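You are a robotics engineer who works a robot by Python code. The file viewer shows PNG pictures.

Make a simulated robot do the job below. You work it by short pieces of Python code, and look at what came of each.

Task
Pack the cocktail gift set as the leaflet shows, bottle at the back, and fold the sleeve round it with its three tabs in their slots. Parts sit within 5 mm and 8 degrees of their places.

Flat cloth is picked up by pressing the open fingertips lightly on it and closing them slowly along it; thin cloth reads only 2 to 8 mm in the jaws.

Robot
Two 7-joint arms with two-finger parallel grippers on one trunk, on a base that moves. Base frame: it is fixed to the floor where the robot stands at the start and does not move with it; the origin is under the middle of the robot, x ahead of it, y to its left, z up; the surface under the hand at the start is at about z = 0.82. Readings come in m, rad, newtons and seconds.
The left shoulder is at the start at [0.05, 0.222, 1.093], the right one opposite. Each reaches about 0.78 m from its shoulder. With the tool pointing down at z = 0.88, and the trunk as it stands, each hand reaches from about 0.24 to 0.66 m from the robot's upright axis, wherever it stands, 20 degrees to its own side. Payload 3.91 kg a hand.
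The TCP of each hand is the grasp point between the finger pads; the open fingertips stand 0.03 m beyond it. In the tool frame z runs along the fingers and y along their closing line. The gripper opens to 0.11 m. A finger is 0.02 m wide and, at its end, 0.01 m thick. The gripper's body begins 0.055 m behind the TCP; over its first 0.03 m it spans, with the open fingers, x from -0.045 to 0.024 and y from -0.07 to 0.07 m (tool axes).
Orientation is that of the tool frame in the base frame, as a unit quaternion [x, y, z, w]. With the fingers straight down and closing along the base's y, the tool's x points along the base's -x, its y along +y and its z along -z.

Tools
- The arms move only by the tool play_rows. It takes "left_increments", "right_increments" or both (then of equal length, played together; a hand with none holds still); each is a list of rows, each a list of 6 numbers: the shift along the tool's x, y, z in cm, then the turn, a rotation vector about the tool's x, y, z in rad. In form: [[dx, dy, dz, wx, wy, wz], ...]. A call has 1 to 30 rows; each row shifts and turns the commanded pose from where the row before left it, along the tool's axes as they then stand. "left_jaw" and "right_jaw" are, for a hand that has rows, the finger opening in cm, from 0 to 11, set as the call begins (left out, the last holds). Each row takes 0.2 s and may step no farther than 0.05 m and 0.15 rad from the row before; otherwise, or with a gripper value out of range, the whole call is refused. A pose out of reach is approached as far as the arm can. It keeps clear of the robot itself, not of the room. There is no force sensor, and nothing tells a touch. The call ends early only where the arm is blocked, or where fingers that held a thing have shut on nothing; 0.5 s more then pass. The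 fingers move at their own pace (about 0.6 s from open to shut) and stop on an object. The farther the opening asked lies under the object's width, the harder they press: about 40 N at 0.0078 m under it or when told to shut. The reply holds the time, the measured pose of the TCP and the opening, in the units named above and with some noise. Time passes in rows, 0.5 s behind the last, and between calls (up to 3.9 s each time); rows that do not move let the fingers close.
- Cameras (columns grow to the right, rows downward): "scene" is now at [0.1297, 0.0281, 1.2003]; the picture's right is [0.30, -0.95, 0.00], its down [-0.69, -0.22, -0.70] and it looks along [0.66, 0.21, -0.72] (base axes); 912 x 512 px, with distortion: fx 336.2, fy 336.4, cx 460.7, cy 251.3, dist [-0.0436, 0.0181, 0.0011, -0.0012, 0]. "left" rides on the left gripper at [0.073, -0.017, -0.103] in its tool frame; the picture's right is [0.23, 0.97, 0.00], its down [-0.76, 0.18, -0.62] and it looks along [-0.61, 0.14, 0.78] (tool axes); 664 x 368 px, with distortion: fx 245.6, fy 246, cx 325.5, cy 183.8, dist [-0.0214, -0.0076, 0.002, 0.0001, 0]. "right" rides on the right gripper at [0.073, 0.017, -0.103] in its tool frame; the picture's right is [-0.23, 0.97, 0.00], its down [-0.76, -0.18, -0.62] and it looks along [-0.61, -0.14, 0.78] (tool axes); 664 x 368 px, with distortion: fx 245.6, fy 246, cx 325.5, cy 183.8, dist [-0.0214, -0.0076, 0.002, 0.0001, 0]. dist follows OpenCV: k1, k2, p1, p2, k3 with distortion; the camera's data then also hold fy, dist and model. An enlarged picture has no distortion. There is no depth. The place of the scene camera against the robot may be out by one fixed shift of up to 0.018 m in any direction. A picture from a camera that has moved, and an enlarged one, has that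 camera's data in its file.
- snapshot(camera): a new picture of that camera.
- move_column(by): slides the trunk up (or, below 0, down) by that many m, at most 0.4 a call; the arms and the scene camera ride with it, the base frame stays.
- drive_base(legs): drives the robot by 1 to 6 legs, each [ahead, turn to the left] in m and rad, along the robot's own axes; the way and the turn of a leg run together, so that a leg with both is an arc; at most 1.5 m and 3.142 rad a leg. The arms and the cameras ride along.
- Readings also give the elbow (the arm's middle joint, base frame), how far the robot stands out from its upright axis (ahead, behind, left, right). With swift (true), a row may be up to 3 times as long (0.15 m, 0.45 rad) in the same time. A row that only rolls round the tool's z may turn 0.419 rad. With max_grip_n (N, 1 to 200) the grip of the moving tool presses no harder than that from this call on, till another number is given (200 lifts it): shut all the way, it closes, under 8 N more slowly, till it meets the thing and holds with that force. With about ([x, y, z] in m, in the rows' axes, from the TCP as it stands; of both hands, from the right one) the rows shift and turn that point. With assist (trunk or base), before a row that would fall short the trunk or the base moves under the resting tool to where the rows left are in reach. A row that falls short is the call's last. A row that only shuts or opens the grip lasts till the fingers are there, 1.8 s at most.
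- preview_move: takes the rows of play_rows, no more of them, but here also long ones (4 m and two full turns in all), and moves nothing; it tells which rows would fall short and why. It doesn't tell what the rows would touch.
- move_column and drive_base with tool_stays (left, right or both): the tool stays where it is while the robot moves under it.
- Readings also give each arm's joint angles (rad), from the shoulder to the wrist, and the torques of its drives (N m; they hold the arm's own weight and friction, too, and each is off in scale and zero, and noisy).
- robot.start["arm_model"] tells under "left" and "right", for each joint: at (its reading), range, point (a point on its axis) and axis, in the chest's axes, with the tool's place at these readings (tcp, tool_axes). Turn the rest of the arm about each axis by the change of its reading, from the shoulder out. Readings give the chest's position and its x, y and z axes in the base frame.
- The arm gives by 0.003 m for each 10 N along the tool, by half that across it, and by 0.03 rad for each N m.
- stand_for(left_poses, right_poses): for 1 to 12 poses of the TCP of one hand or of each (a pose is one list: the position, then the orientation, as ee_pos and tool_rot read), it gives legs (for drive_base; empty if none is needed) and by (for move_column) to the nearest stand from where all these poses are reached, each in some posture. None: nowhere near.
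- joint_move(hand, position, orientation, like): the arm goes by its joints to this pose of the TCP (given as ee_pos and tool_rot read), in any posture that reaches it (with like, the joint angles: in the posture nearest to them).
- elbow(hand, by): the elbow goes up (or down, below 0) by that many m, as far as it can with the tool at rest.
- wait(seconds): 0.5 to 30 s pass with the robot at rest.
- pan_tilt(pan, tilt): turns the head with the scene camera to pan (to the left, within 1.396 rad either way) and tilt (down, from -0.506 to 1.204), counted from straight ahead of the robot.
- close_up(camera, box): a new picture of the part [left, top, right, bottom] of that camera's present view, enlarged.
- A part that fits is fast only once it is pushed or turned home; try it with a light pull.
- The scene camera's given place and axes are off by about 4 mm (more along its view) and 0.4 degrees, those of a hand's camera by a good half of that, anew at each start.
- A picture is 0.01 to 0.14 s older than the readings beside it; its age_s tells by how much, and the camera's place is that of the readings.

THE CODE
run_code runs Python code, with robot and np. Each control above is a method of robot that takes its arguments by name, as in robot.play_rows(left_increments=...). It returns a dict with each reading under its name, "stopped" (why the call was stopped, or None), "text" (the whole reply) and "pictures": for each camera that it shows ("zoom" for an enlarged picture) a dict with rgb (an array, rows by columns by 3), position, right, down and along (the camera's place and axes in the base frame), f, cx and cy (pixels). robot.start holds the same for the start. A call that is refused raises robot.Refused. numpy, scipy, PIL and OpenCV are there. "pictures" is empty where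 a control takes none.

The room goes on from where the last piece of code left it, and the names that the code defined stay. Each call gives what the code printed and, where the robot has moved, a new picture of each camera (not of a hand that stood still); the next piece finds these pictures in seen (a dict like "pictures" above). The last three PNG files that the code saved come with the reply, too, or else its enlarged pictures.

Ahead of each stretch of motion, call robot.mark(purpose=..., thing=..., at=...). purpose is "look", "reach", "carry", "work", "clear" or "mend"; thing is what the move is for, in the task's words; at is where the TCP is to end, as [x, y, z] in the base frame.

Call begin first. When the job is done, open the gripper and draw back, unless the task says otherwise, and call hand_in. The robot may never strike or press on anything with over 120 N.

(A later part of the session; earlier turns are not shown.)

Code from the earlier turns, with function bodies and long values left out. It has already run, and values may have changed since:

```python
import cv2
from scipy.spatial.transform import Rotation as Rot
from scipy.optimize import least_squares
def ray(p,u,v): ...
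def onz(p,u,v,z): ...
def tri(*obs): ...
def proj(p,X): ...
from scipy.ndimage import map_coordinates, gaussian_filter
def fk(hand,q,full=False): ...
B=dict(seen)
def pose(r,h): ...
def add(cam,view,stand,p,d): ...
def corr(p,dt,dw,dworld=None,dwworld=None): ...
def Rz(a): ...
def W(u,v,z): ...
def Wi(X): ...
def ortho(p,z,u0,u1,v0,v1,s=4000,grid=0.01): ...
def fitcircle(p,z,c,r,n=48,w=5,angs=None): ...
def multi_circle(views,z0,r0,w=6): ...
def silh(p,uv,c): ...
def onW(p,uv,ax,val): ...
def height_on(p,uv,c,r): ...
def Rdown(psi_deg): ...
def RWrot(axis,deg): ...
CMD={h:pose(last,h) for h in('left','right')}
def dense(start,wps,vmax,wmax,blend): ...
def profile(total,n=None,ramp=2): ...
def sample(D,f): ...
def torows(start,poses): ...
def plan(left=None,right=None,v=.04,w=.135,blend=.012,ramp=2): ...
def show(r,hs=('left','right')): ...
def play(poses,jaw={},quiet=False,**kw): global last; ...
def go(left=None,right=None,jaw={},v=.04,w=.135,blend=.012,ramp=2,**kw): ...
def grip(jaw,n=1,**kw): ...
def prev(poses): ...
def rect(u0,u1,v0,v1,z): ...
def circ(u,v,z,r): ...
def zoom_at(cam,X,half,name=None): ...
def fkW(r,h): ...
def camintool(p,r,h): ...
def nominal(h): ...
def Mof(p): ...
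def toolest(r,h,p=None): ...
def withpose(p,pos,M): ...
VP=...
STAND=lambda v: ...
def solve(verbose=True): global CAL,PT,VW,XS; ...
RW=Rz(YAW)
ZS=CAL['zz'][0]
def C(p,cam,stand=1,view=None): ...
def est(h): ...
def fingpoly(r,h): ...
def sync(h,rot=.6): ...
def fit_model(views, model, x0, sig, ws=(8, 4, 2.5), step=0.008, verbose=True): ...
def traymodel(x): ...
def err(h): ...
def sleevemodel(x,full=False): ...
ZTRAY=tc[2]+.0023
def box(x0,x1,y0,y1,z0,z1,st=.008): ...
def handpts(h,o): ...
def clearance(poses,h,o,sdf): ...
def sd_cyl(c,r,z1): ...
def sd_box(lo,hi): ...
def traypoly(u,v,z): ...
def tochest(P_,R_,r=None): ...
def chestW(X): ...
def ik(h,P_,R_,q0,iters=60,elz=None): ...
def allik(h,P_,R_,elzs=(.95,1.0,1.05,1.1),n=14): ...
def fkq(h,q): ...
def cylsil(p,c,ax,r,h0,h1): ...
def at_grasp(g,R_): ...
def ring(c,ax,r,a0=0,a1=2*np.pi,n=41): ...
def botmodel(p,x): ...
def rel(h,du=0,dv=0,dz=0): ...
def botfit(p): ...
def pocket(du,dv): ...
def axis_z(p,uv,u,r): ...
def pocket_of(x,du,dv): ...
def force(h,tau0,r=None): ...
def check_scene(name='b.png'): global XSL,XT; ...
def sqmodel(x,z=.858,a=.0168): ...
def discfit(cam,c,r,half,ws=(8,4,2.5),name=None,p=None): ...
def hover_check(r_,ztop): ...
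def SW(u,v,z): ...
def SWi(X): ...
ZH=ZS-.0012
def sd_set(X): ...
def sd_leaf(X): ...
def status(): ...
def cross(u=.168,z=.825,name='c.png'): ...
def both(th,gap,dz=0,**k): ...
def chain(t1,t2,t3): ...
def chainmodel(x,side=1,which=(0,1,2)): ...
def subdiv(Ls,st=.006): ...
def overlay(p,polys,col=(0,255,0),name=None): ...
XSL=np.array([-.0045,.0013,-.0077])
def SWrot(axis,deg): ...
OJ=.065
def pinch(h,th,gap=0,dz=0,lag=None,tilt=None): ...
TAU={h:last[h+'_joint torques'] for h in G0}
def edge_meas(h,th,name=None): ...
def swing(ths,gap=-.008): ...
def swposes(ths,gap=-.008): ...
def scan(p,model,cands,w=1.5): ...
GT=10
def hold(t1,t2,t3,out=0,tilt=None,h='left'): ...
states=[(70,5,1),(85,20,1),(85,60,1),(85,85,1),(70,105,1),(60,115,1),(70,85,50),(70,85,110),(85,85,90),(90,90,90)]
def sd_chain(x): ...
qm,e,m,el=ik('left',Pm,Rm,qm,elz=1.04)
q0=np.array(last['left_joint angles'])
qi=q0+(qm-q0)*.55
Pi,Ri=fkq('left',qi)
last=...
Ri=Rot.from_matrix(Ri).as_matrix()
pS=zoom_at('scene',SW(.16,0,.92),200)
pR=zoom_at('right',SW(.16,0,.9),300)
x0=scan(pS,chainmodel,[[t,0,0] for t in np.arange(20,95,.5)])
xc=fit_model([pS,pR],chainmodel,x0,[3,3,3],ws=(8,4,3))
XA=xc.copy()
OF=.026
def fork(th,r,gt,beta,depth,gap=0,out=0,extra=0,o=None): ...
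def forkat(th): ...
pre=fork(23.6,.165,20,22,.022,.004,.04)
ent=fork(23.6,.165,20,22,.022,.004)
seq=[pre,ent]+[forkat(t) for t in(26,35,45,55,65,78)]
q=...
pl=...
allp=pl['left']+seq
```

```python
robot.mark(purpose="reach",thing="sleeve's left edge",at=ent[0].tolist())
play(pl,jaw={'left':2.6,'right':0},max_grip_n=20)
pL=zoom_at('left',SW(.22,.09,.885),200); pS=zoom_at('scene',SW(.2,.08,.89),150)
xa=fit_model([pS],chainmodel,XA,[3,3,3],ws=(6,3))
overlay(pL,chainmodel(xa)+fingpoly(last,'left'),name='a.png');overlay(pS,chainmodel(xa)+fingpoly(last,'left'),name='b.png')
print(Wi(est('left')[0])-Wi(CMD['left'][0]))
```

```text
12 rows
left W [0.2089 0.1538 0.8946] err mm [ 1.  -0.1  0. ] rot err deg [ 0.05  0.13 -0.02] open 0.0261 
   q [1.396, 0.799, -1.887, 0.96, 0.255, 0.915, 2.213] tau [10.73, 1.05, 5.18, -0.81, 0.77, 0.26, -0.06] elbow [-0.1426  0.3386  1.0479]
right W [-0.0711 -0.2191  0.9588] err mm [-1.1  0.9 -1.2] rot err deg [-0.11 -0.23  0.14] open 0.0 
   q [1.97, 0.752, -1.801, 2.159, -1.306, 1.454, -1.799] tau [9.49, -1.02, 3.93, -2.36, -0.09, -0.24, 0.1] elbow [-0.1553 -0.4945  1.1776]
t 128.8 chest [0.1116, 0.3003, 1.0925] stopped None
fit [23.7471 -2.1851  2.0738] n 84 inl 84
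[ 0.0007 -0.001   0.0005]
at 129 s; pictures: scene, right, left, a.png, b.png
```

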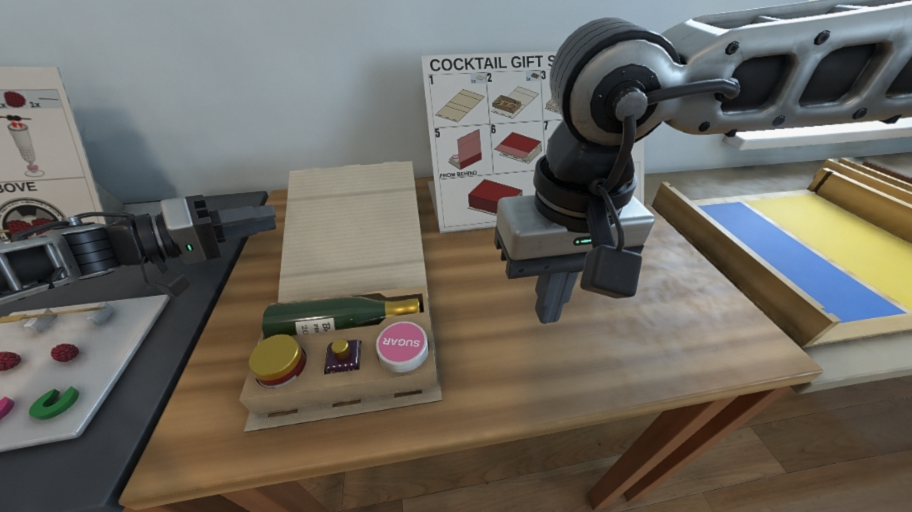

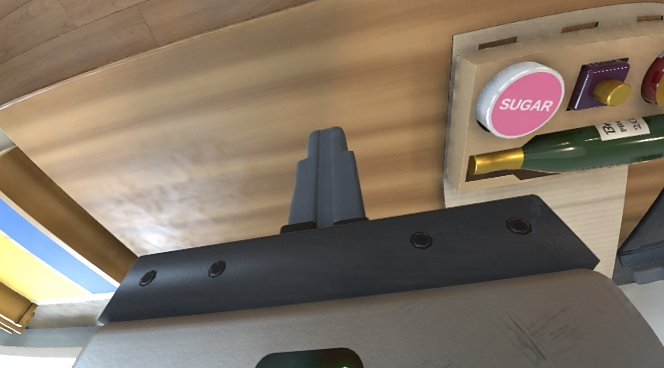

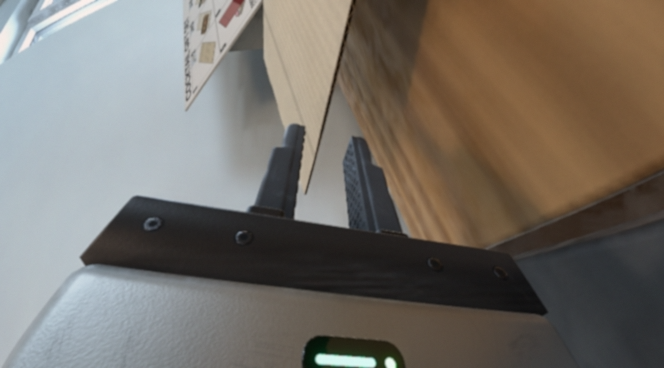

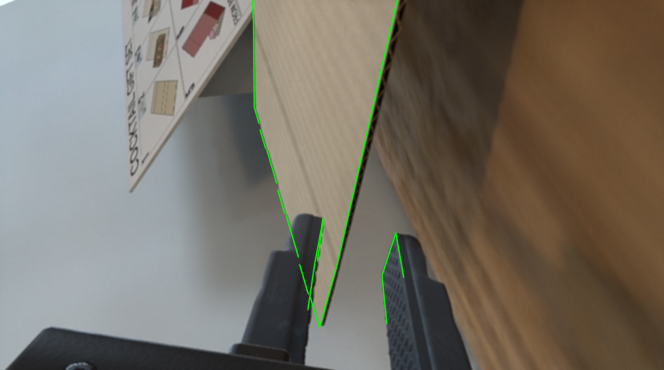

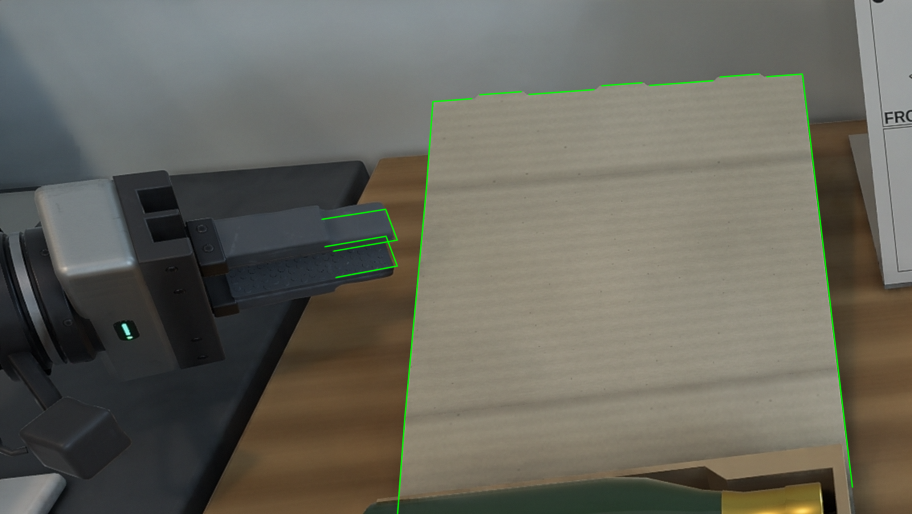

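```python
ent=fork(22.3,.165,20,22,.022,.002)
print(clearance([ent],'left',OF,sd_chain(xa)).T,clearance([ent],'left',OF,sd_set).T)
robot.mark(purpose="work",thing="sleeve (raise its back panel)",at=forkat(80)[0].tolist())
go(left=[ent]+[forkat(t) for t in(25,30,40,50,60,70,80)],v=.016,w=.08,blend=.003)
check_scene(None)
pS=zoom_at('scene',SW(.07,0,.98),330)
x0=scan(pS,chainmodel,[[t,b,0] for t in np.arange(55,95,1.) for b in np.arange(0,30,1.)]); print(x0)
pL=zoom_at('left',est('left')[0],250); pR=zoom_at('right',SW(.07,-.05,.87),200)
xa=fit_model([pS],chainmodel,x0,[3,3,3],ws=(6,3))
overlay(pS,chainmodel(xa)+fingpoly(last,'left'),name='a.png');overlay(pL,chainmodel(xa)+fingpoly(last,'left'),name='b.png');overlay(pR,chainmodel(xa),name='c.png');
```

```text
[[ 3. 47.]] [[43. 13.]]
19 rows
left W [0.0884 0.1253 1.0364] err mm [-1.2  0.1 -1.5] rot err deg [0.01 0.06 0.18] open 0.0261 
   q [1.414, 1.03, -1.627, 1.342, 0.216, 1.264, 1.421] tau [8.85, 0.97, 6.36, 0.34, 0.88, 0.21, -0.06] elbow [-0.1883  0.3857  1.0639]
t 133.1 chest [0.1112, 0.3003, 1.0902] stopped None
sleeve [-0.0051  0.0031  0.0021] tray [-0.0053  0.0029  0.0016] rel [-0.0002 -0.0003 -0.0005]
[np.float64(79.0), np.float64(0.0), 0]
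fit [78.2089  2.9622 -9.1603] n 79 inl 58
at 133 s; pictures: scene, left, a.png, b.png, c.png
```

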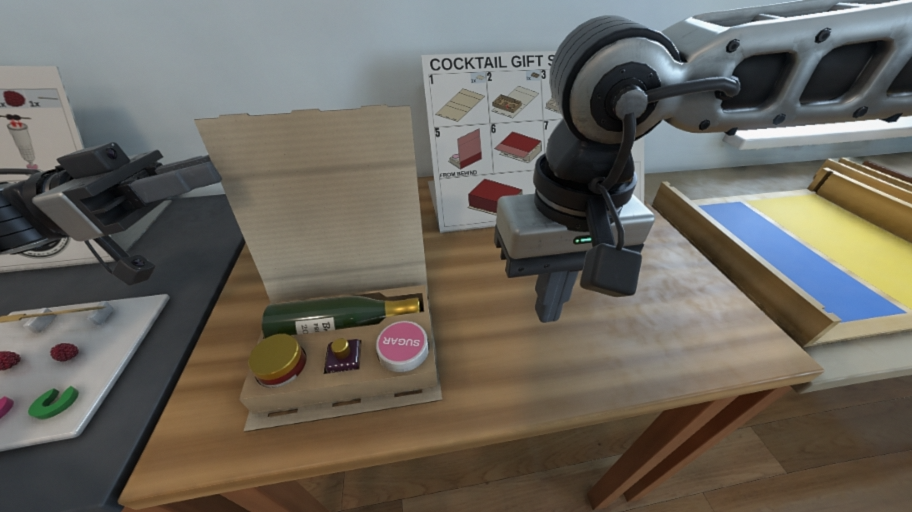

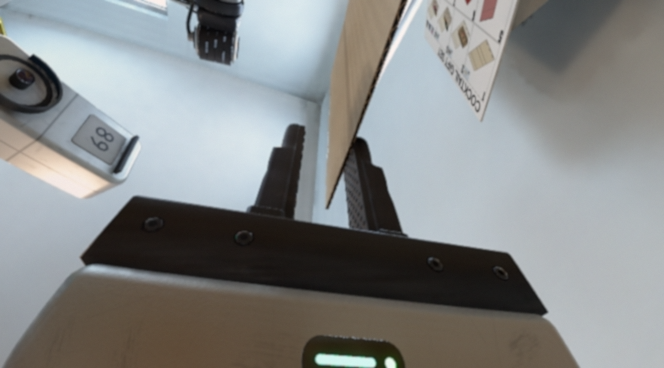

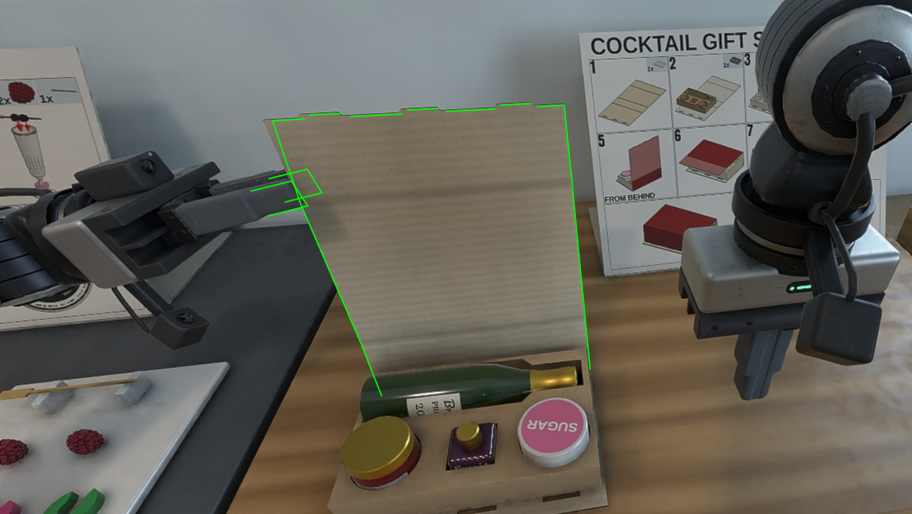

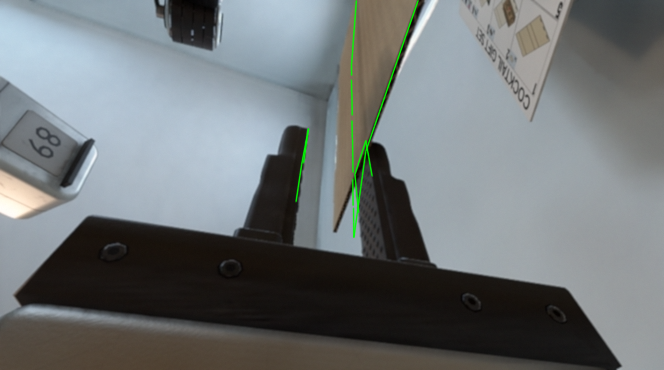

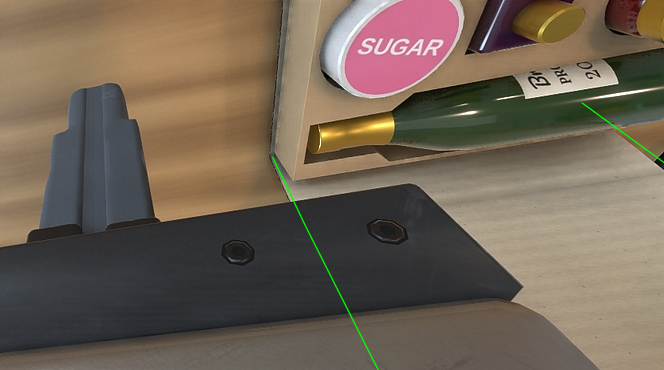

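```python
REF=C(B['scene'],'scene',1,'s2'); gref=cv2.cvtColor(REF['rgb'],cv2.COLOR_RGB2GRAY)
def norm_im(g):
    g=g.astype(np.float32); d=g-gaussian_filter(g,6); return np.clip(128+40*d/np.sqrt(gaussian_filter(d*d,10)+9),0,255).astype(np.uint8)
def feats(poly,n):
    m=np.zeros_like(gref); cv2.fillPoly(m,[np.array(poly,np.int32)],255); return cv2.goodFeaturesToTrack(gref,n,.01,8,mask=m)[:,0]
def on_leaf(p,uv,u0,slope):
    o,d=ray(p,*uv); o=Wi(o); d=d@RW; t=(u0+slope*(o[2]-.82)-o[0])/(d[0]-slope*d[2]); return W(*(o+t*d))
F2=[];F3=[]
for uv in feats([(470,55),(640,52),(642,208),(470,228)],80): F2.append(uv);F3.append(on_leaf(REF,uv,.2235,.597))
for uv in feats([(4,80),(55,72),(112,258),(4,268)],30): F2.append(uv);F3.append(on_leaf(REF,uv,Wi(onz(REF,117,262,.82))[0],.597))
for poly,n,z in(([(4,325),(172,290),(85,442),(4,452)],25,.83),([(110,485),(150,485),(150,508),(110,508)],3,.82),([(790,355),(830,355),(830,392),(790,392)],4,.82),([(255,185),(290,185),(290,200),(255,200)],2,.82)):
    for uv in feats(poly,n): F2.append(uv);F3.append(onz(REF,*uv,z))
F2=np.array(F2,np.float32);F3=np.array(F3); nref=norm_im(gref); SCN={}
def scene_pose():
    if SCN.get('t')==last['t']: return SCN['p']
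    p=robot.snapshot(camera='scene')['pictures']['scene']; g=norm_im(cv2.cvtColor(p['rgb'],cv2.COLOR_RGB2GRAY))
    a,st,_=cv2.calcOpticalFlowPyrLK(nref,g,F2,None,winSize=(15,15),maxLevel=2); b,st2,_=cv2.calcOpticalFlowPyrLK(g,nref,a,None,winSize=(15,15),maxLevel=2)
    ok=(st[:,0]>0)&(st2[:,0]>0)&(np.linalg.norm(b-F2,axis=1)<.3)&(np.linalg.norm(a-F2,axis=1)<12)
    T0,M0=XS[1]['s2']; dz=p['position']-VP['s2'][0]
    f=lambda x:np.r_[((proj(withpose(p,T0+x[:3],Rot.from_rotvec(x[3:]).as_matrix()@M0),F3[ok])-a[ok])/.2).ravel(),(x[:3]-dz)/.0015]
    s=least_squares(f,np.r_[dz,0,0,0],loss='soft_l1',x_scale=.001); s=least_squares(f,s.x,loss='cauchy',x_scale=.001)
    SCN.update(t=last['t'],p=(T0+s.x[:3],Rot.from_rotvec(s.x[3:]).as_matrix()@M0),info=(int(ok.sum()),(s.x*1000).round(1),(dz*1000).round(1),round(np.median(np.abs(s.fun))*.2,2)))
    return SCN['p']
C_old=C
def C(p,cam,stand=1,view=None):
    if cam=='scene' and not view: return withpose(p,*scene_pose())
    return C_old(p,cam,stand,view)
check_scene('c.png'); print(SCN['info'])
def chain_vis(p,x):
    pp,a=chain(*x[:3]); c=SWi(p['position']); L=[]
    for i in range(3):
        s=np.sign((c[[0,2]]-pp[i])@np.array([-np.sin(a[i]),np.cos(a[i])])); L+=chainmodel(x,s,(i,))
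    return L
pS=zoom_at('scene',SW(.07,0,.98),330)
xa=fit_model([pS,pL],chainmodel,[76,6,5],[3,3,3],ws=(10,6,3))
overlay(pS,chainmodel(xa)+fingpoly(last,'left'),name='a.png');overlay(pL,chainmodel(xa)+fingpoly(last,'left'),name='b.png')
T,R_=est('left'); print('pad tip',SWi(T+R_@np.array([0,OF/2,.03])),chain(*xa)[0])
```

```text
sleeve [-0.0058  0.0031  0.0024] tray [-0.0064  0.0018 -0.0011] rel [-0.0006 -0.0012 -0.0035]
(78, array([ 0.2, -0.3, -1.7,  0.3,  0.2,  0.1]), array([ 0.1, -0.2, -1.6]), np.float64(0.06))
fit [76.7644  4.2683  2.8307] n 118 inl 83
pad tip [0.1086 0.0924 1.0397] [array([0.07  , 0.8208]), array([0.0849, 0.8842]), array([0.1068, 1.0227]), array([0.1134, 1.0844])]
at 133 s; pictures: c.png, a.png, b.png
```

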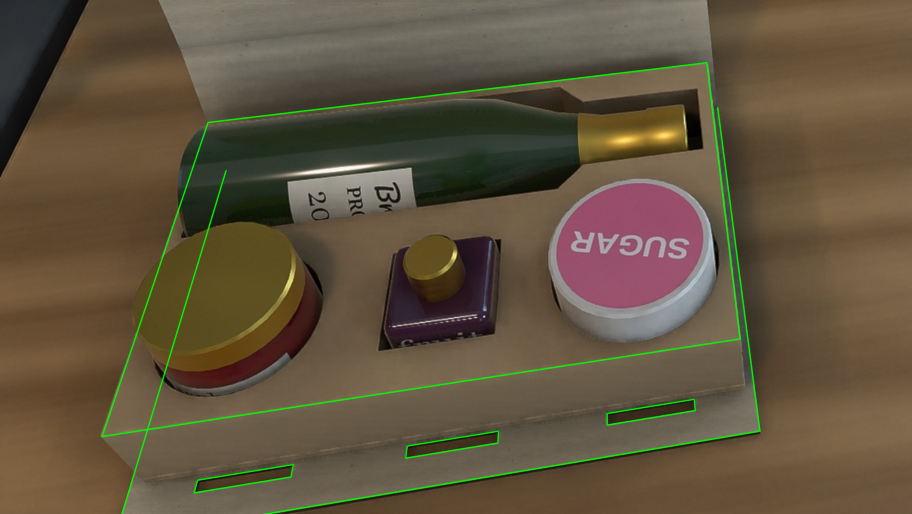

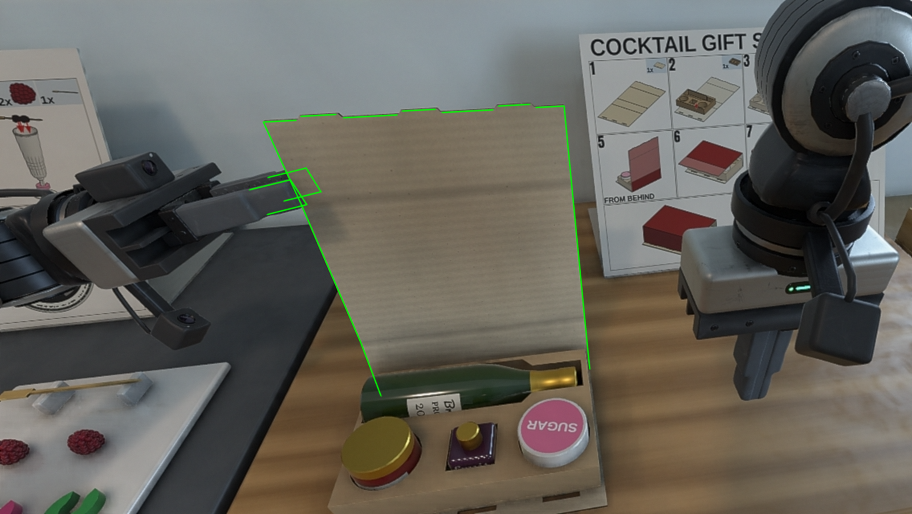

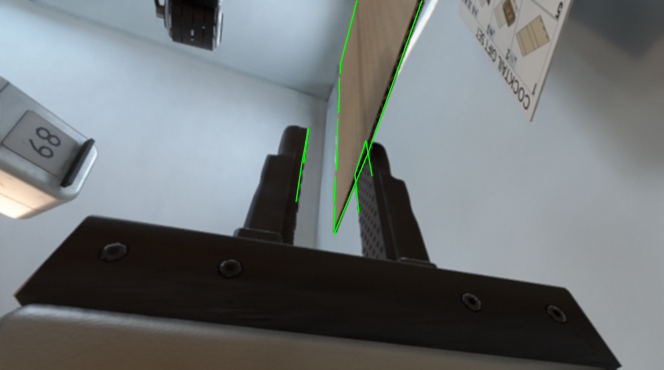

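```python
RG=.0155; GD=.0155
sync('left')
p_=hold(79.6,4.5,3); print(SWi(p_[0])-SWi(CMD['left'][0]))
pl=plan(left=[p_],w=.04,v=.003)
play(pl,jaw={'left':0},max_grip_n=7,quiet=True)
grip({'left':0},max_grip_n=35)
def fit_chain(x0,cams=('scene','left'),ws=(8,4,2.5),half=330):
    check_scene(None); pp,a=chain(*x0); m=(pp[1]+pp[2]+pp[3])/3
    V={'scene':lambda:zoom_at('scene',SW(m[0],0,m[1]),half),'left':lambda:zoom_at('left',est('left')[0],332),'right':lambda:zoom_at('right',SW(m[0],-.108,m[1]),260)}
    ps=[V[c]() for c in cams]
    x=fit_model(ps,lambda x:chainmodel(x,0),x0,[3,3,3],ws=ws)
    for p,n in zip(ps,'abc'): overlay(p,chainmodel(x,0)+fingpoly(last,'left'),name=n+'.png')
    T,R_=est('left'); pp,a=chain(*x); c=SWi(T+R_[:,2]*.03); e=np.array([np.cos(a[2]),np.sin(a[2])]); y=R_[:,1]@RW
    print('grip along',(c[[0,2]]-pp[2])@e,'normal',(c[[0,2]]-pp[2])@np.array([-e[1],e[0]]),'v',c[1],'hand angle',np.degrees(np.arctan2(y[0],-y[2]))%360,'sum',sum(x))
    return x
xa=fit_chain([79.6,4.5,3]); TAU['left']=last['left_joint torques']
```

```text
sync left [-0.8 -0.  -1.7] [0.05 0.08 0.17]
[ 0.0018  0.0001 -0.0016]
1 rows
left W [0.0911 0.1252 1.0372] err mm [ 0.5 -0.1  2.6] rot err deg [-0.17  0.09 -0.09] open 0.0012 
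   q [1.398, 1.009, -1.609, 1.311, 0.208, 1.292, 1.358] tau [9.63, 0.94, 5.97, 0.55, 0.95, 0.23, -0.05] elbow [-0.1835  0.3823  1.06  ]
t 134.7 chest [0.1112, 0.3003, 1.0902] stopped None
sleeve [-0.0058  0.0031  0.0024] tray [-0.0064  0.0019 -0.0012] rel [-0.0005 -0.0012 -0.0036]
fit [79.5175  5.1002  2.5343] n 114 inl 93
grip along 0.016887114458114725 normal -0.001369320101620387 v 0.09175790075894043 hand angle 86.95672794157788 sum 87.1519986962219
at 135 s; pictures: scene, left, a.png, b.png
```

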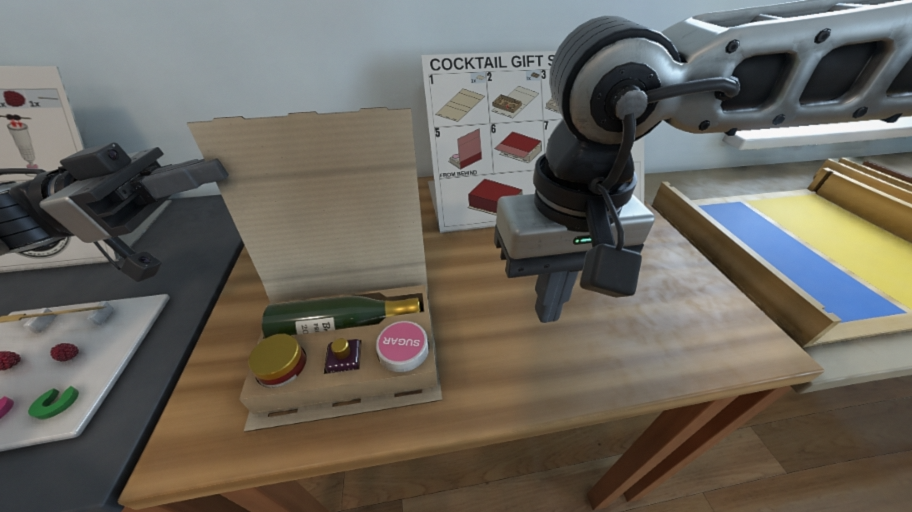

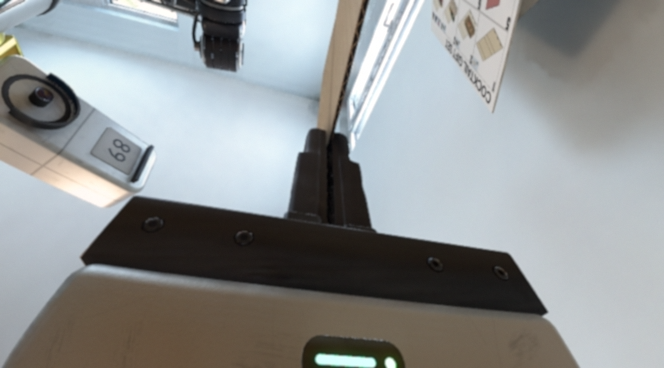

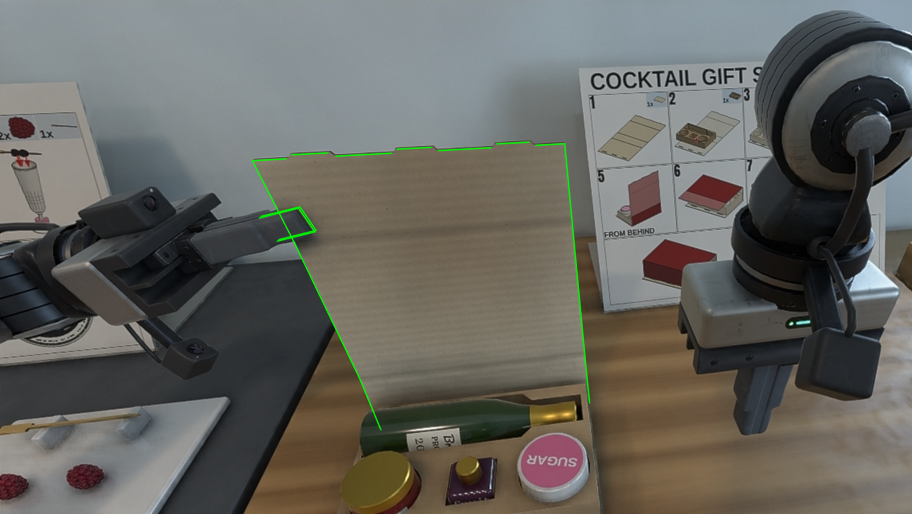

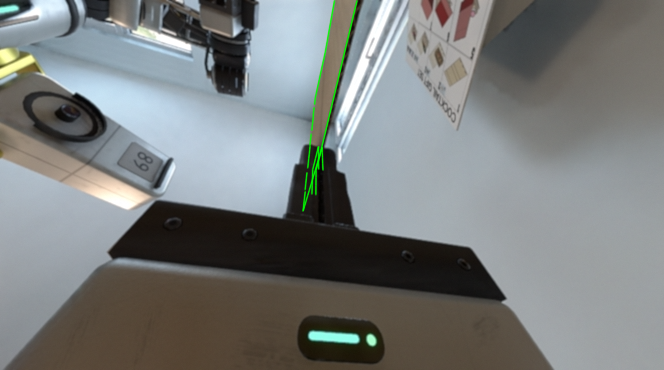

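```python
RG=.0165; GD=.016
sync('left')
def foldto(*S,v=.012,w=.08,quiet=False):
    global CUR
    wps=[]; a=np.array(CUR,float)
    for s in S:
        s=np.array(s,float); n=int(np.abs(s-a).max()/3)+1
        wps+=[hold(*(a+(s-a)*f)) for f in np.linspace(0,1,n+1)[1:]]; a=s
    pl=plan(left=wps,v=v,w=w,blend=.003); r=robot.preview_move(left_increments=torows(CMD['left'],pl['left'][:30])); assert r['text'].startswith('every'),r['text']
    play(pl,quiet=quiet); CUR=a
CUR=[79.5,5.1,2.5]
foldto((78,20,5),(75,40,6),v=.008,w=.06)
xa=fit_chain(CUR,ws=(14,8,4,2.5)); print(force('left',TAU['left']))
```

```text
sync left [ 0.3 -0.8  1.3] [-0.26  0.14 -0.13]
12 rows
left W [0.0144 0.1236 1.0222] err mm [-1.2 -1.1  1.7] rot err deg [-0.06  0.04  0.13] open 0.0012 
   q [1.269, 1.189, -1.497, 1.593, 0.108, 1.278, 0.757] tau [6.83, 2.2, 5.49, 0.48, 0.32, -0.01, -0.11] elbow [-0.2332  0.4107  1.0531]
t 137.4 chest [0.1108, 0.3003, 1.0902] stopped None
sleeve [-0.0058  0.0031  0.0024] tray [-0.0064  0.0019 -0.0009] rel [-0.0006 -0.0012 -0.0034]
fit [78.2372 36.1095  4.0496] n 115 inl 92
grip along 0.01603600116362388 normal -0.00037581667337221737 v 0.09144777961062545 hand angle 121.03447984746182 sum 118.39635843758714
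[ 0.2958  1.1997 -3.3959]
at 137 s; pictures: scene, left, a.png, b.png
```

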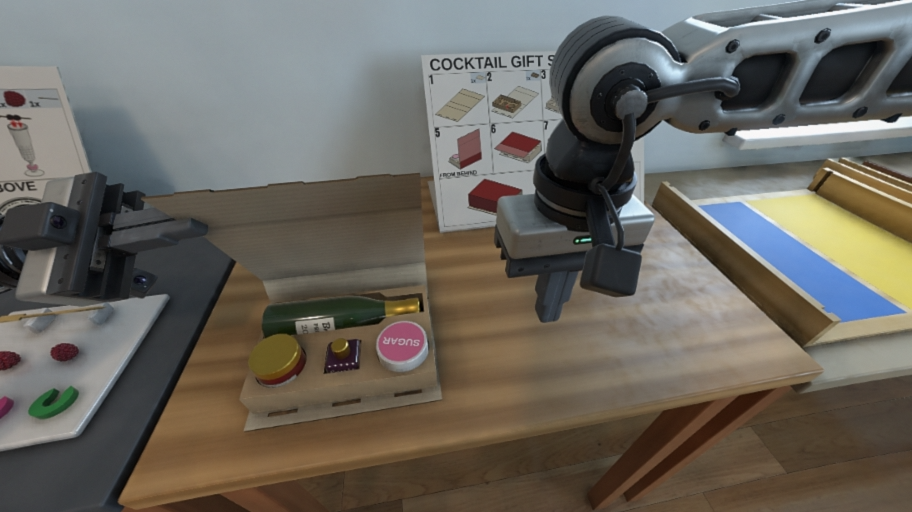

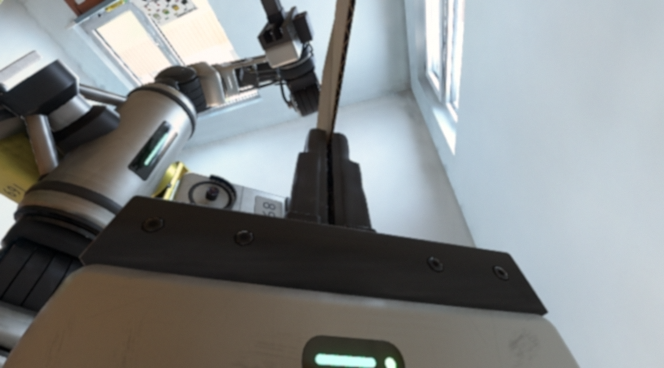

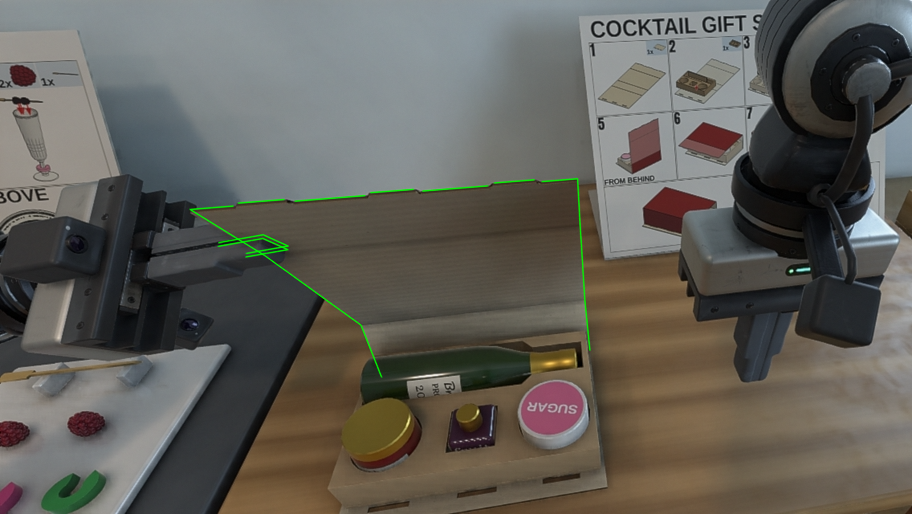

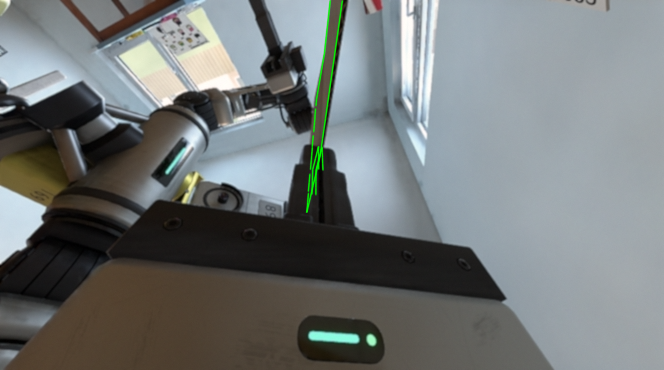

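```python
S=[(82,62,7),(84,85,8),(85,82,30),(85,81,60),(87,82,87),(89,88,92),(90,90,92)]
print(clearance([hold(*s) for s in S],'left',.002,sd_set)); print(clearance([hold(*s) for s in S],'left',.002,sd_box([-.08,.28,.8],[.14,.5,.84])))
foldto((82,62,7),(84,85,8),v=.014,w=.09)
xa=fit_chain([85,84,5],cams=('scene','left','right'),ws=(14,8,4,2.5),half=220); print(force('left',TAU['left']))
```

```text
[[69. 20. 21. 17. 11.  9.  2.]
 [47. 21. 23. 29. 32. 23. 14.]]
[[151. 115. 116. 116. 115. 108. 105.]
 [ 46.  25.  31.  29.  33.  23.  16.]]
13 rows
left W [-0.0785  0.1236  0.9137] err mm [-0.3 -0.8  0.7] rot err deg [-0.01  0.08  0.  ] open 0.0012 
   q [0.976, 1.318, -1.489, 1.777, -0.096, 1.257, -0.424] tau [5.77, 3.78, 5.28, 0.0, 0.67, 0.42, -0.1] elbow [-0.2791  0.4226  1.0408]
t 140.3 chest [0.1116, 0.3009, 1.0928] stopped None
sleeve [-0.006   0.0031  0.0032] tray [-0.0062  0.0011  0.0073] rel [-0.0002 -0.0019  0.004 ]
fit [88.1889 79.8733 11.4304] n 118 inl 79
grip along 0.011794823960341878 normal 0.0013449762141791157 v 0.09250571906078237 hand angle 176.8917029611458 sum 179.49264963988486
[-0.8233  4.9584 -1.1099]
at 140 s; pictures: scene, left, a.png, b.png, c.png
```

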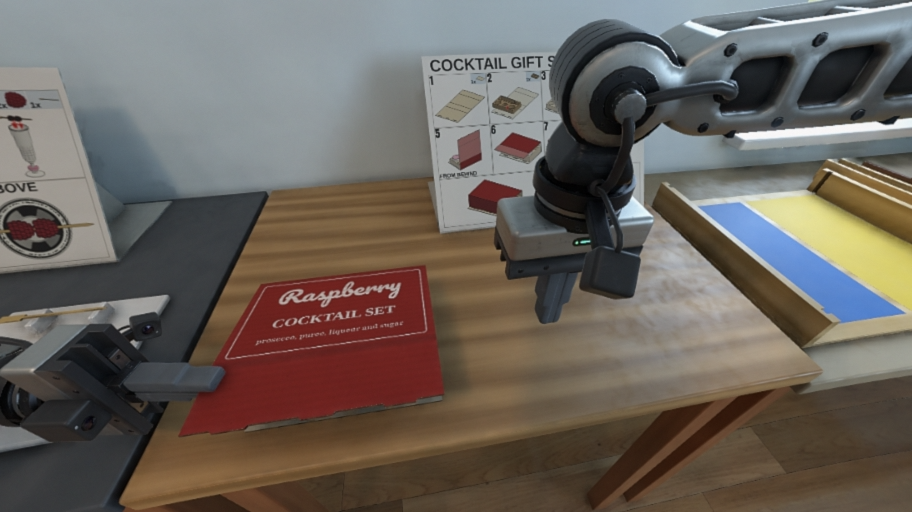

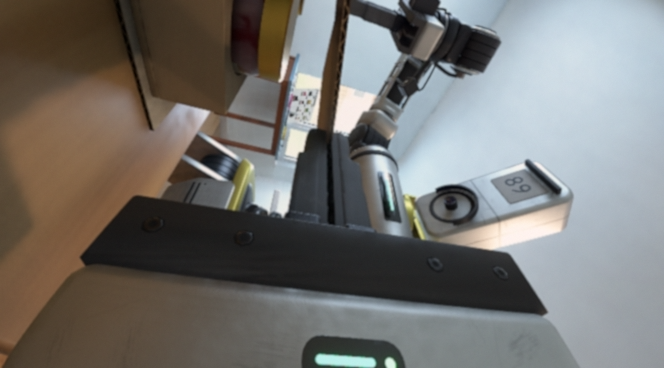

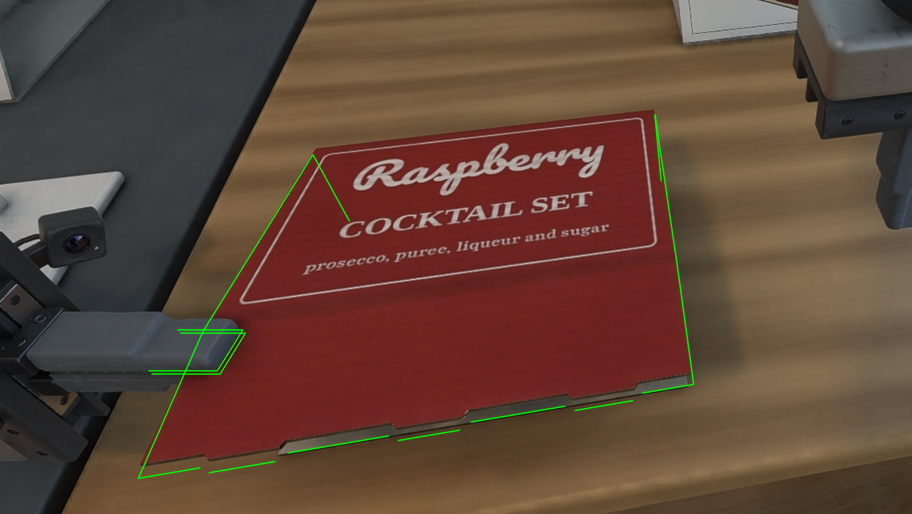

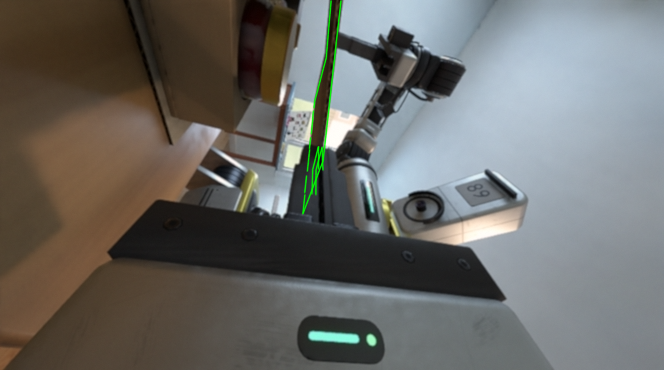

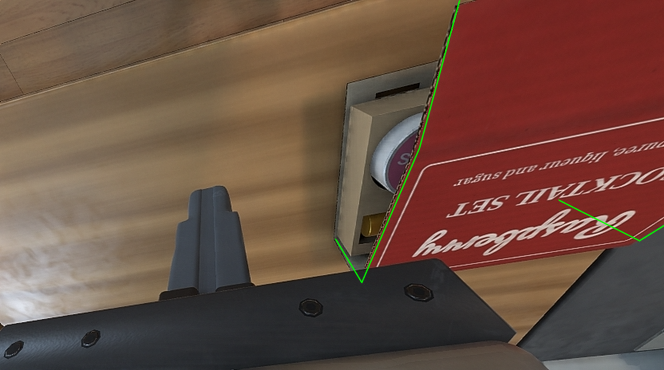

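```python
XT=np.array([-.0064,.0019,-.001]); XSL=np.array([-.0058,.0031,.0024])
robot.mark(purpose="work",thing="sleeve (fold its front panel down)",at=hold(87,85,91)[0].tolist())
foldto((85,82,30),(85,81,60),(86,83,88),v=.012,w=.12)
def trayfront(x):
    c=W(x[0],x[1],0); R_=RW@Rz(x[2]); f=lambda *a:[c+R_@np.array(q) for q in a]
    return [f([-.0663,-.1035,ZTRAY],[.02,-.1035,ZTRAY]),f([-.0663,.1035,ZTRAY],[-.0663,-.1035,ZTRAY])]
def base_fit(name=None):
    global XSL
    p=zoom_at('scene',SW(-.07,0,.835),125)
    def m(x):
        c=W(x[0],x[1],0); R_=RW@Rz(x[2]); return [[c+R_@np.array(q) for q in([-.068,.108,ZS],[-.0838,.108,ZS],[-.0838,-.108,ZS],[-.06,-.108,ZS])]]+sleevemodel(x)[1:]
    XSL=fit_model([p],m,XSL,[.02,.02,.1],ws=(6,4,2.5),step=.003)
    if name: overlay(p,m(XSL),name=name)
    return p
def fit_chain(x0,cams=('scene','left','right'),ws=(8,4,2.5),half=170):
    pp,a=chain(*x0); m=(pp[1]+pp[2]+pp[3])/3
    V={'scene':lambda:zoom_at('scene',SW(m[0],0,m[1]),half),'left':lambda:zoom_at('left',est('left')[0],332),'right':lambda:zoom_at('right',SW(m[0],-.108,m[1]),200)}
    ps=[V[c]() for c in cams]
    x=fit_model([p for p,c in zip(ps,cams) if c!='left'],lambda x:chainmodel(x,-1,(1,2)),x0,[3,3,3],ws=ws,step=.004)
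    for p,n in zip(ps,'abc'): overlay(p,chainmodel(x,-1)+sleevemodel(XSL),name=n+'.png')
    T,R_=est('left'); pp,a=chain(*x); c=SWi(T+R_[:,2]*.03); e=np.array([np.cos(a[2]),np.sin(a[2])]); y=R_[:,1]@RW
    print('grip along',(c[[0,2]]-pp[2])@e,'normal',(c[[0,2]]-pp[2])@np.array([-e[1],e[0]]),'tip',c,'hand angle',np.degrees(np.arctan2(y[0],-y[2]))%360,'sum',sum(x),'edge',pp[3])
    return x
base_fit(); xa=fit_chain([86,83,85],ws=(14,8,4,2.5))
```

```text
14 rows
left W [-0.0721  0.1241  0.9015] err mm [-0.4 -0.4 -0.1] rot err deg [-0.02  0.09 -0.16] open 0.0012 
   q [0.817, 1.393, -1.279, 1.883, -0.25, 1.045, -1.688] tau [5.15, 5.2, 5.67, 1.05, 0.61, 0.14, -0.13] elbow [-0.3     0.4308  1.0463]
t 143.4 chest [0.1116, 0.3009, 1.0928] stopped None
fit [-0.0059  0.0032  0.0022] n 151 inl 151
fit [83.2157 86.1155 83.7058] n 174 inl 150
grip along 0.015602373582056222 normal -0.0014095500199836 tip [-0.066  0.092  0.897] hand angle 256.8674511490463 sum 253.03703726205944 edge [-0.0782  0.8522]
at 143 s; pictures: scene, left, a.png, b.png, c.png
```

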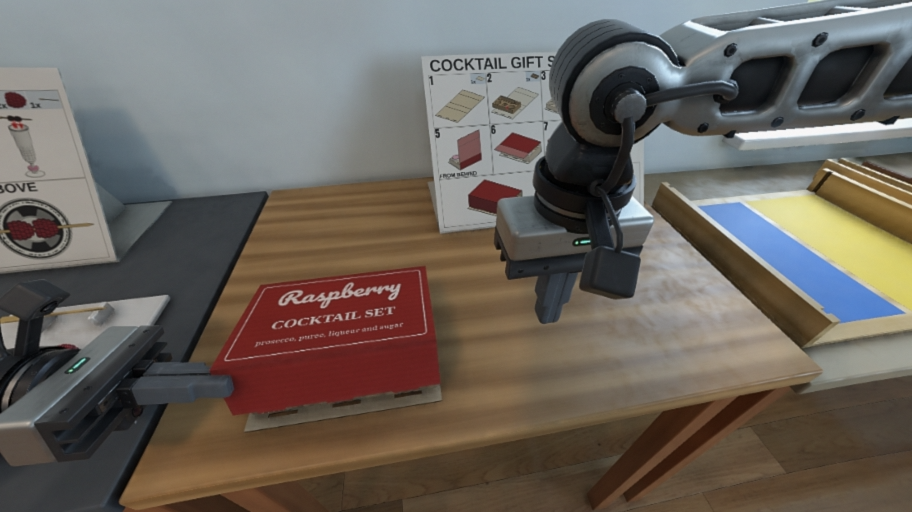

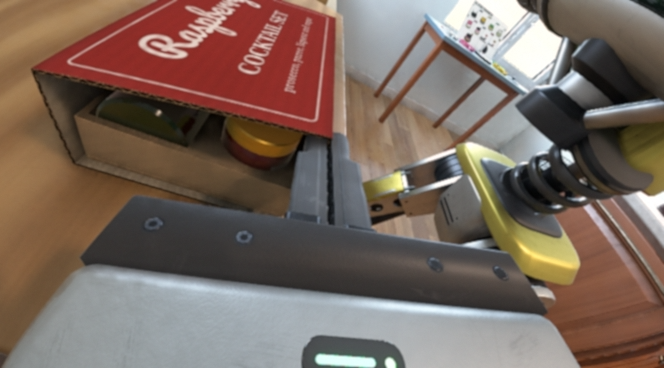

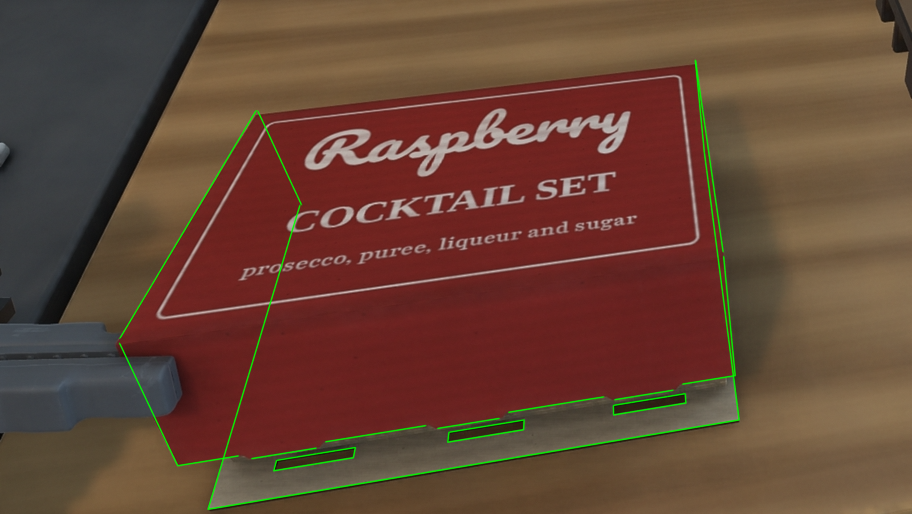

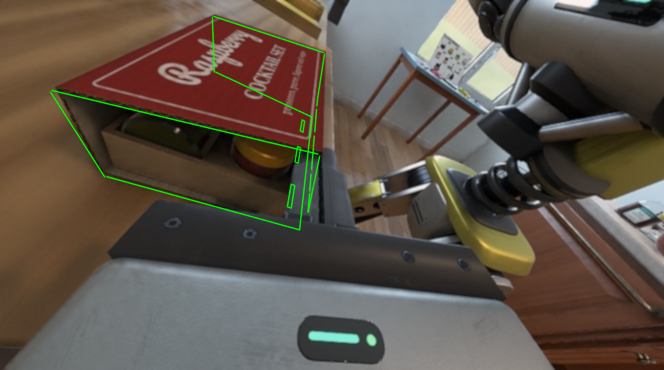

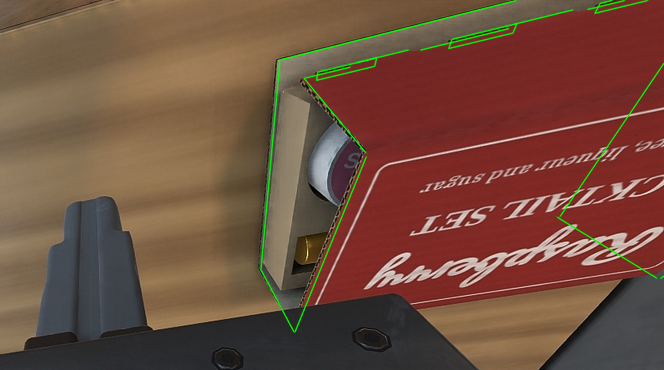

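```python
def panel_frame(x):
    pp,a=chain(*x); return SW(pp[2][0],0,pp[2][1]),RW@Rz(XSL[2])@Rot.from_rotvec([0,-a[2],0]).as_matrix()
def moved(x0,x1):
    (P0,R0),(P1,R1)=panel_frame(x0),panel_frame(x1); D=R1@R0.T
    return (P1+D@(CMD['left'][0]-P0),D@CMD['left'][1])
def solve_chain(u,z,tot):
    f=lambda x:np.r_[chain(x[0],x[1],tot-x[0]-x[1])[0][3]-[u,z]]*1000
    x=least_squares(f,[88,88]).x; return [x[0],x[1],tot-x.sum()]
t1=solve_chain(-.0745,.841,261); t2=solve_chain(-.0712,.8300,268); print(t1,t2)
go(left=[moved(xa,t1),moved(xa,t2)],v=.006,w=.06,blend=.003)
base_fit(); xa=fit_chain(t2,ws=(8,4,2.5))
pS=zoom_at('scene',SW(-.07,0,.83),110,'a.png'); pR=zoom_at('right',SW(-.07,-.08,.83),56,'b.png')
```

```text
[np.float64(86.10022710249154), np.float64(87.17486944540855), np.float64(87.72490345209991)] [np.float64(89.09017352556496), np.float64(88.45681614588784), np.float64(90.45301032854718)]
7 rows
left W [-0.0762  0.1259  0.881 ] err mm [1.7 1.4 0. ] rot err deg [ 0.14 -0.1  -0.13] open 0.0012 
   q [0.799, 1.403, -1.349, 1.895, -0.211, 0.981, -2.053] tau [4.57, 4.24, 5.34, 1.33, 0.83, 0.49, -0.11] elbow [-0.3063  0.4292  1.0496]
t 145.2 chest [0.1108, 0.3007, 1.0939] stopped None
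fit [-0.006   0.0032  0.0019] n 151 inl 137
fit [89.8789 87.8973 92.3005] n 198 inl 180
grip along 0.015831360143415137 normal -0.0007688873506369641 tip [-0.0707  0.0928  0.8756] hand angle 272.0567925281273 sum 270.0767054230902 edge [-0.0699  0.8294]
at 145 s; pictures: scene, left, c.png, a.png, b.png
```

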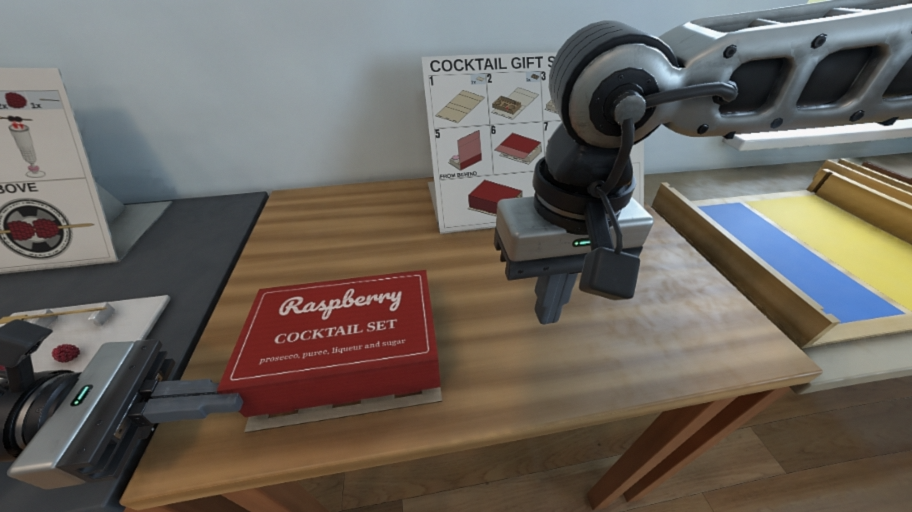

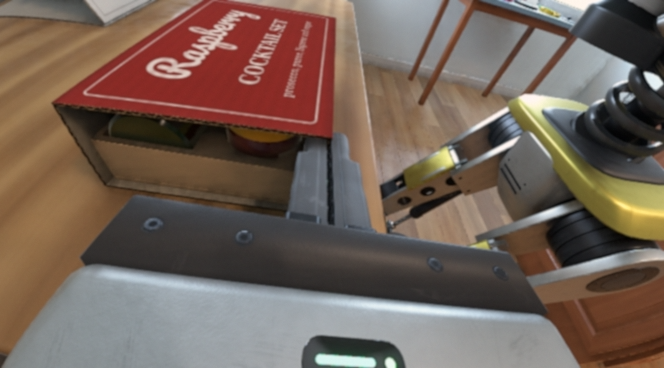

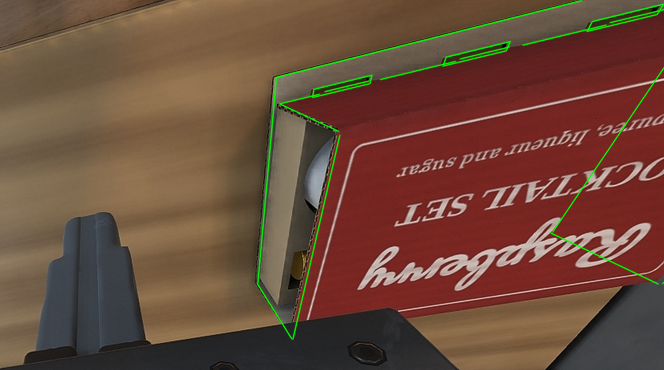

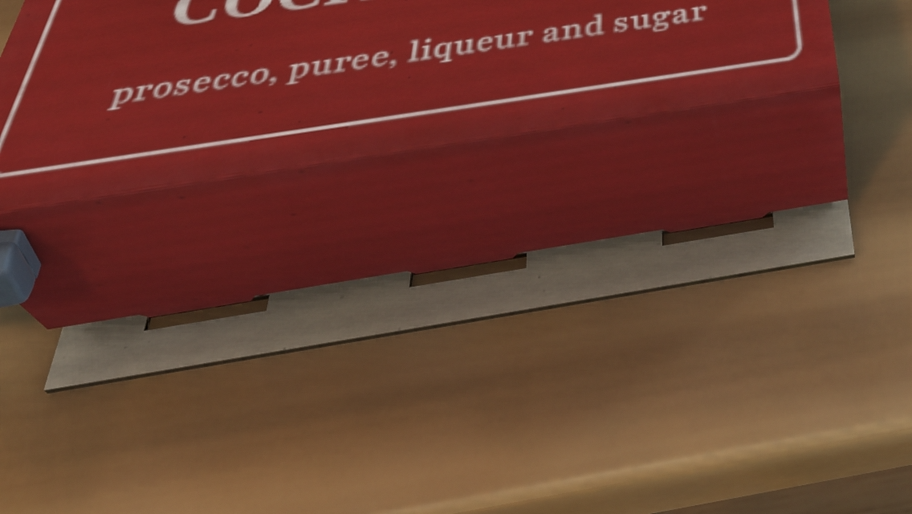

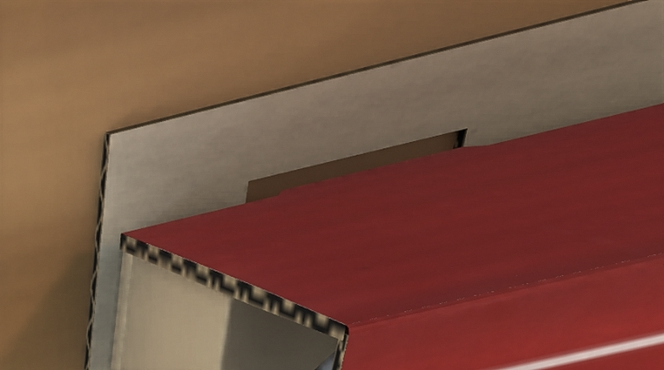

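```python
def corner_rel(obs,lip):
    o=[]
    for p,c,l in obs: d=proj(p,lip)[0]-np.array(l); o.append((p,*(np.array(c)+d)))
    out=[]
    for p,u,v in o:
        a,d=ray(p,u,v); a=SWi(a); d=d@RW@Rz(XSL[2]); out.append(a+d*(SWi(lip)[1]-a[1])/d[1])
    return out,(SWi(tri(*o)[0]),tri(*o)[1]) if len(o)>1 else None
print(corner_rel([(pR,(121,234),(108,133)),(pS,(847,200),(854,255))],SW(-.0838,-.108,ZS)))
print(corner_rel([(pS,(48,329),(45,389))],SW(-.0838,.108,ZS)))
print('slot front',SWi(onz(pR,249,181,ZS))-SWi(onz(pR,108,133,ZS))+[-.0838,-.108,0],SWi(onz(pS,663,245,ZS))-SWi(onz(pS,854,255,ZS))+[-.0838,-.108,0])
print('inner corner',corner_rel([(pR,(121,246),(108,133))],SW(-.0838,-.108,ZS)))
```

```text
([array([-0.0709, -0.108 ,  0.83  ]), array([-0.0682, -0.108 ,  0.8236])], (array([-0.0709, -0.1078,  0.8293]), [0.0002, 0.0002]))
([array([-0.0713,  0.108 ,  0.8293])], None)
slot front [-0.0719 -0.0856  0.    ] [-0.0718 -0.0545  0.    ]
inner corner ([array([-0.0693, -0.108 ,  0.8304])], None)
at 145 s; pictures: none, as the robot has not moved
```

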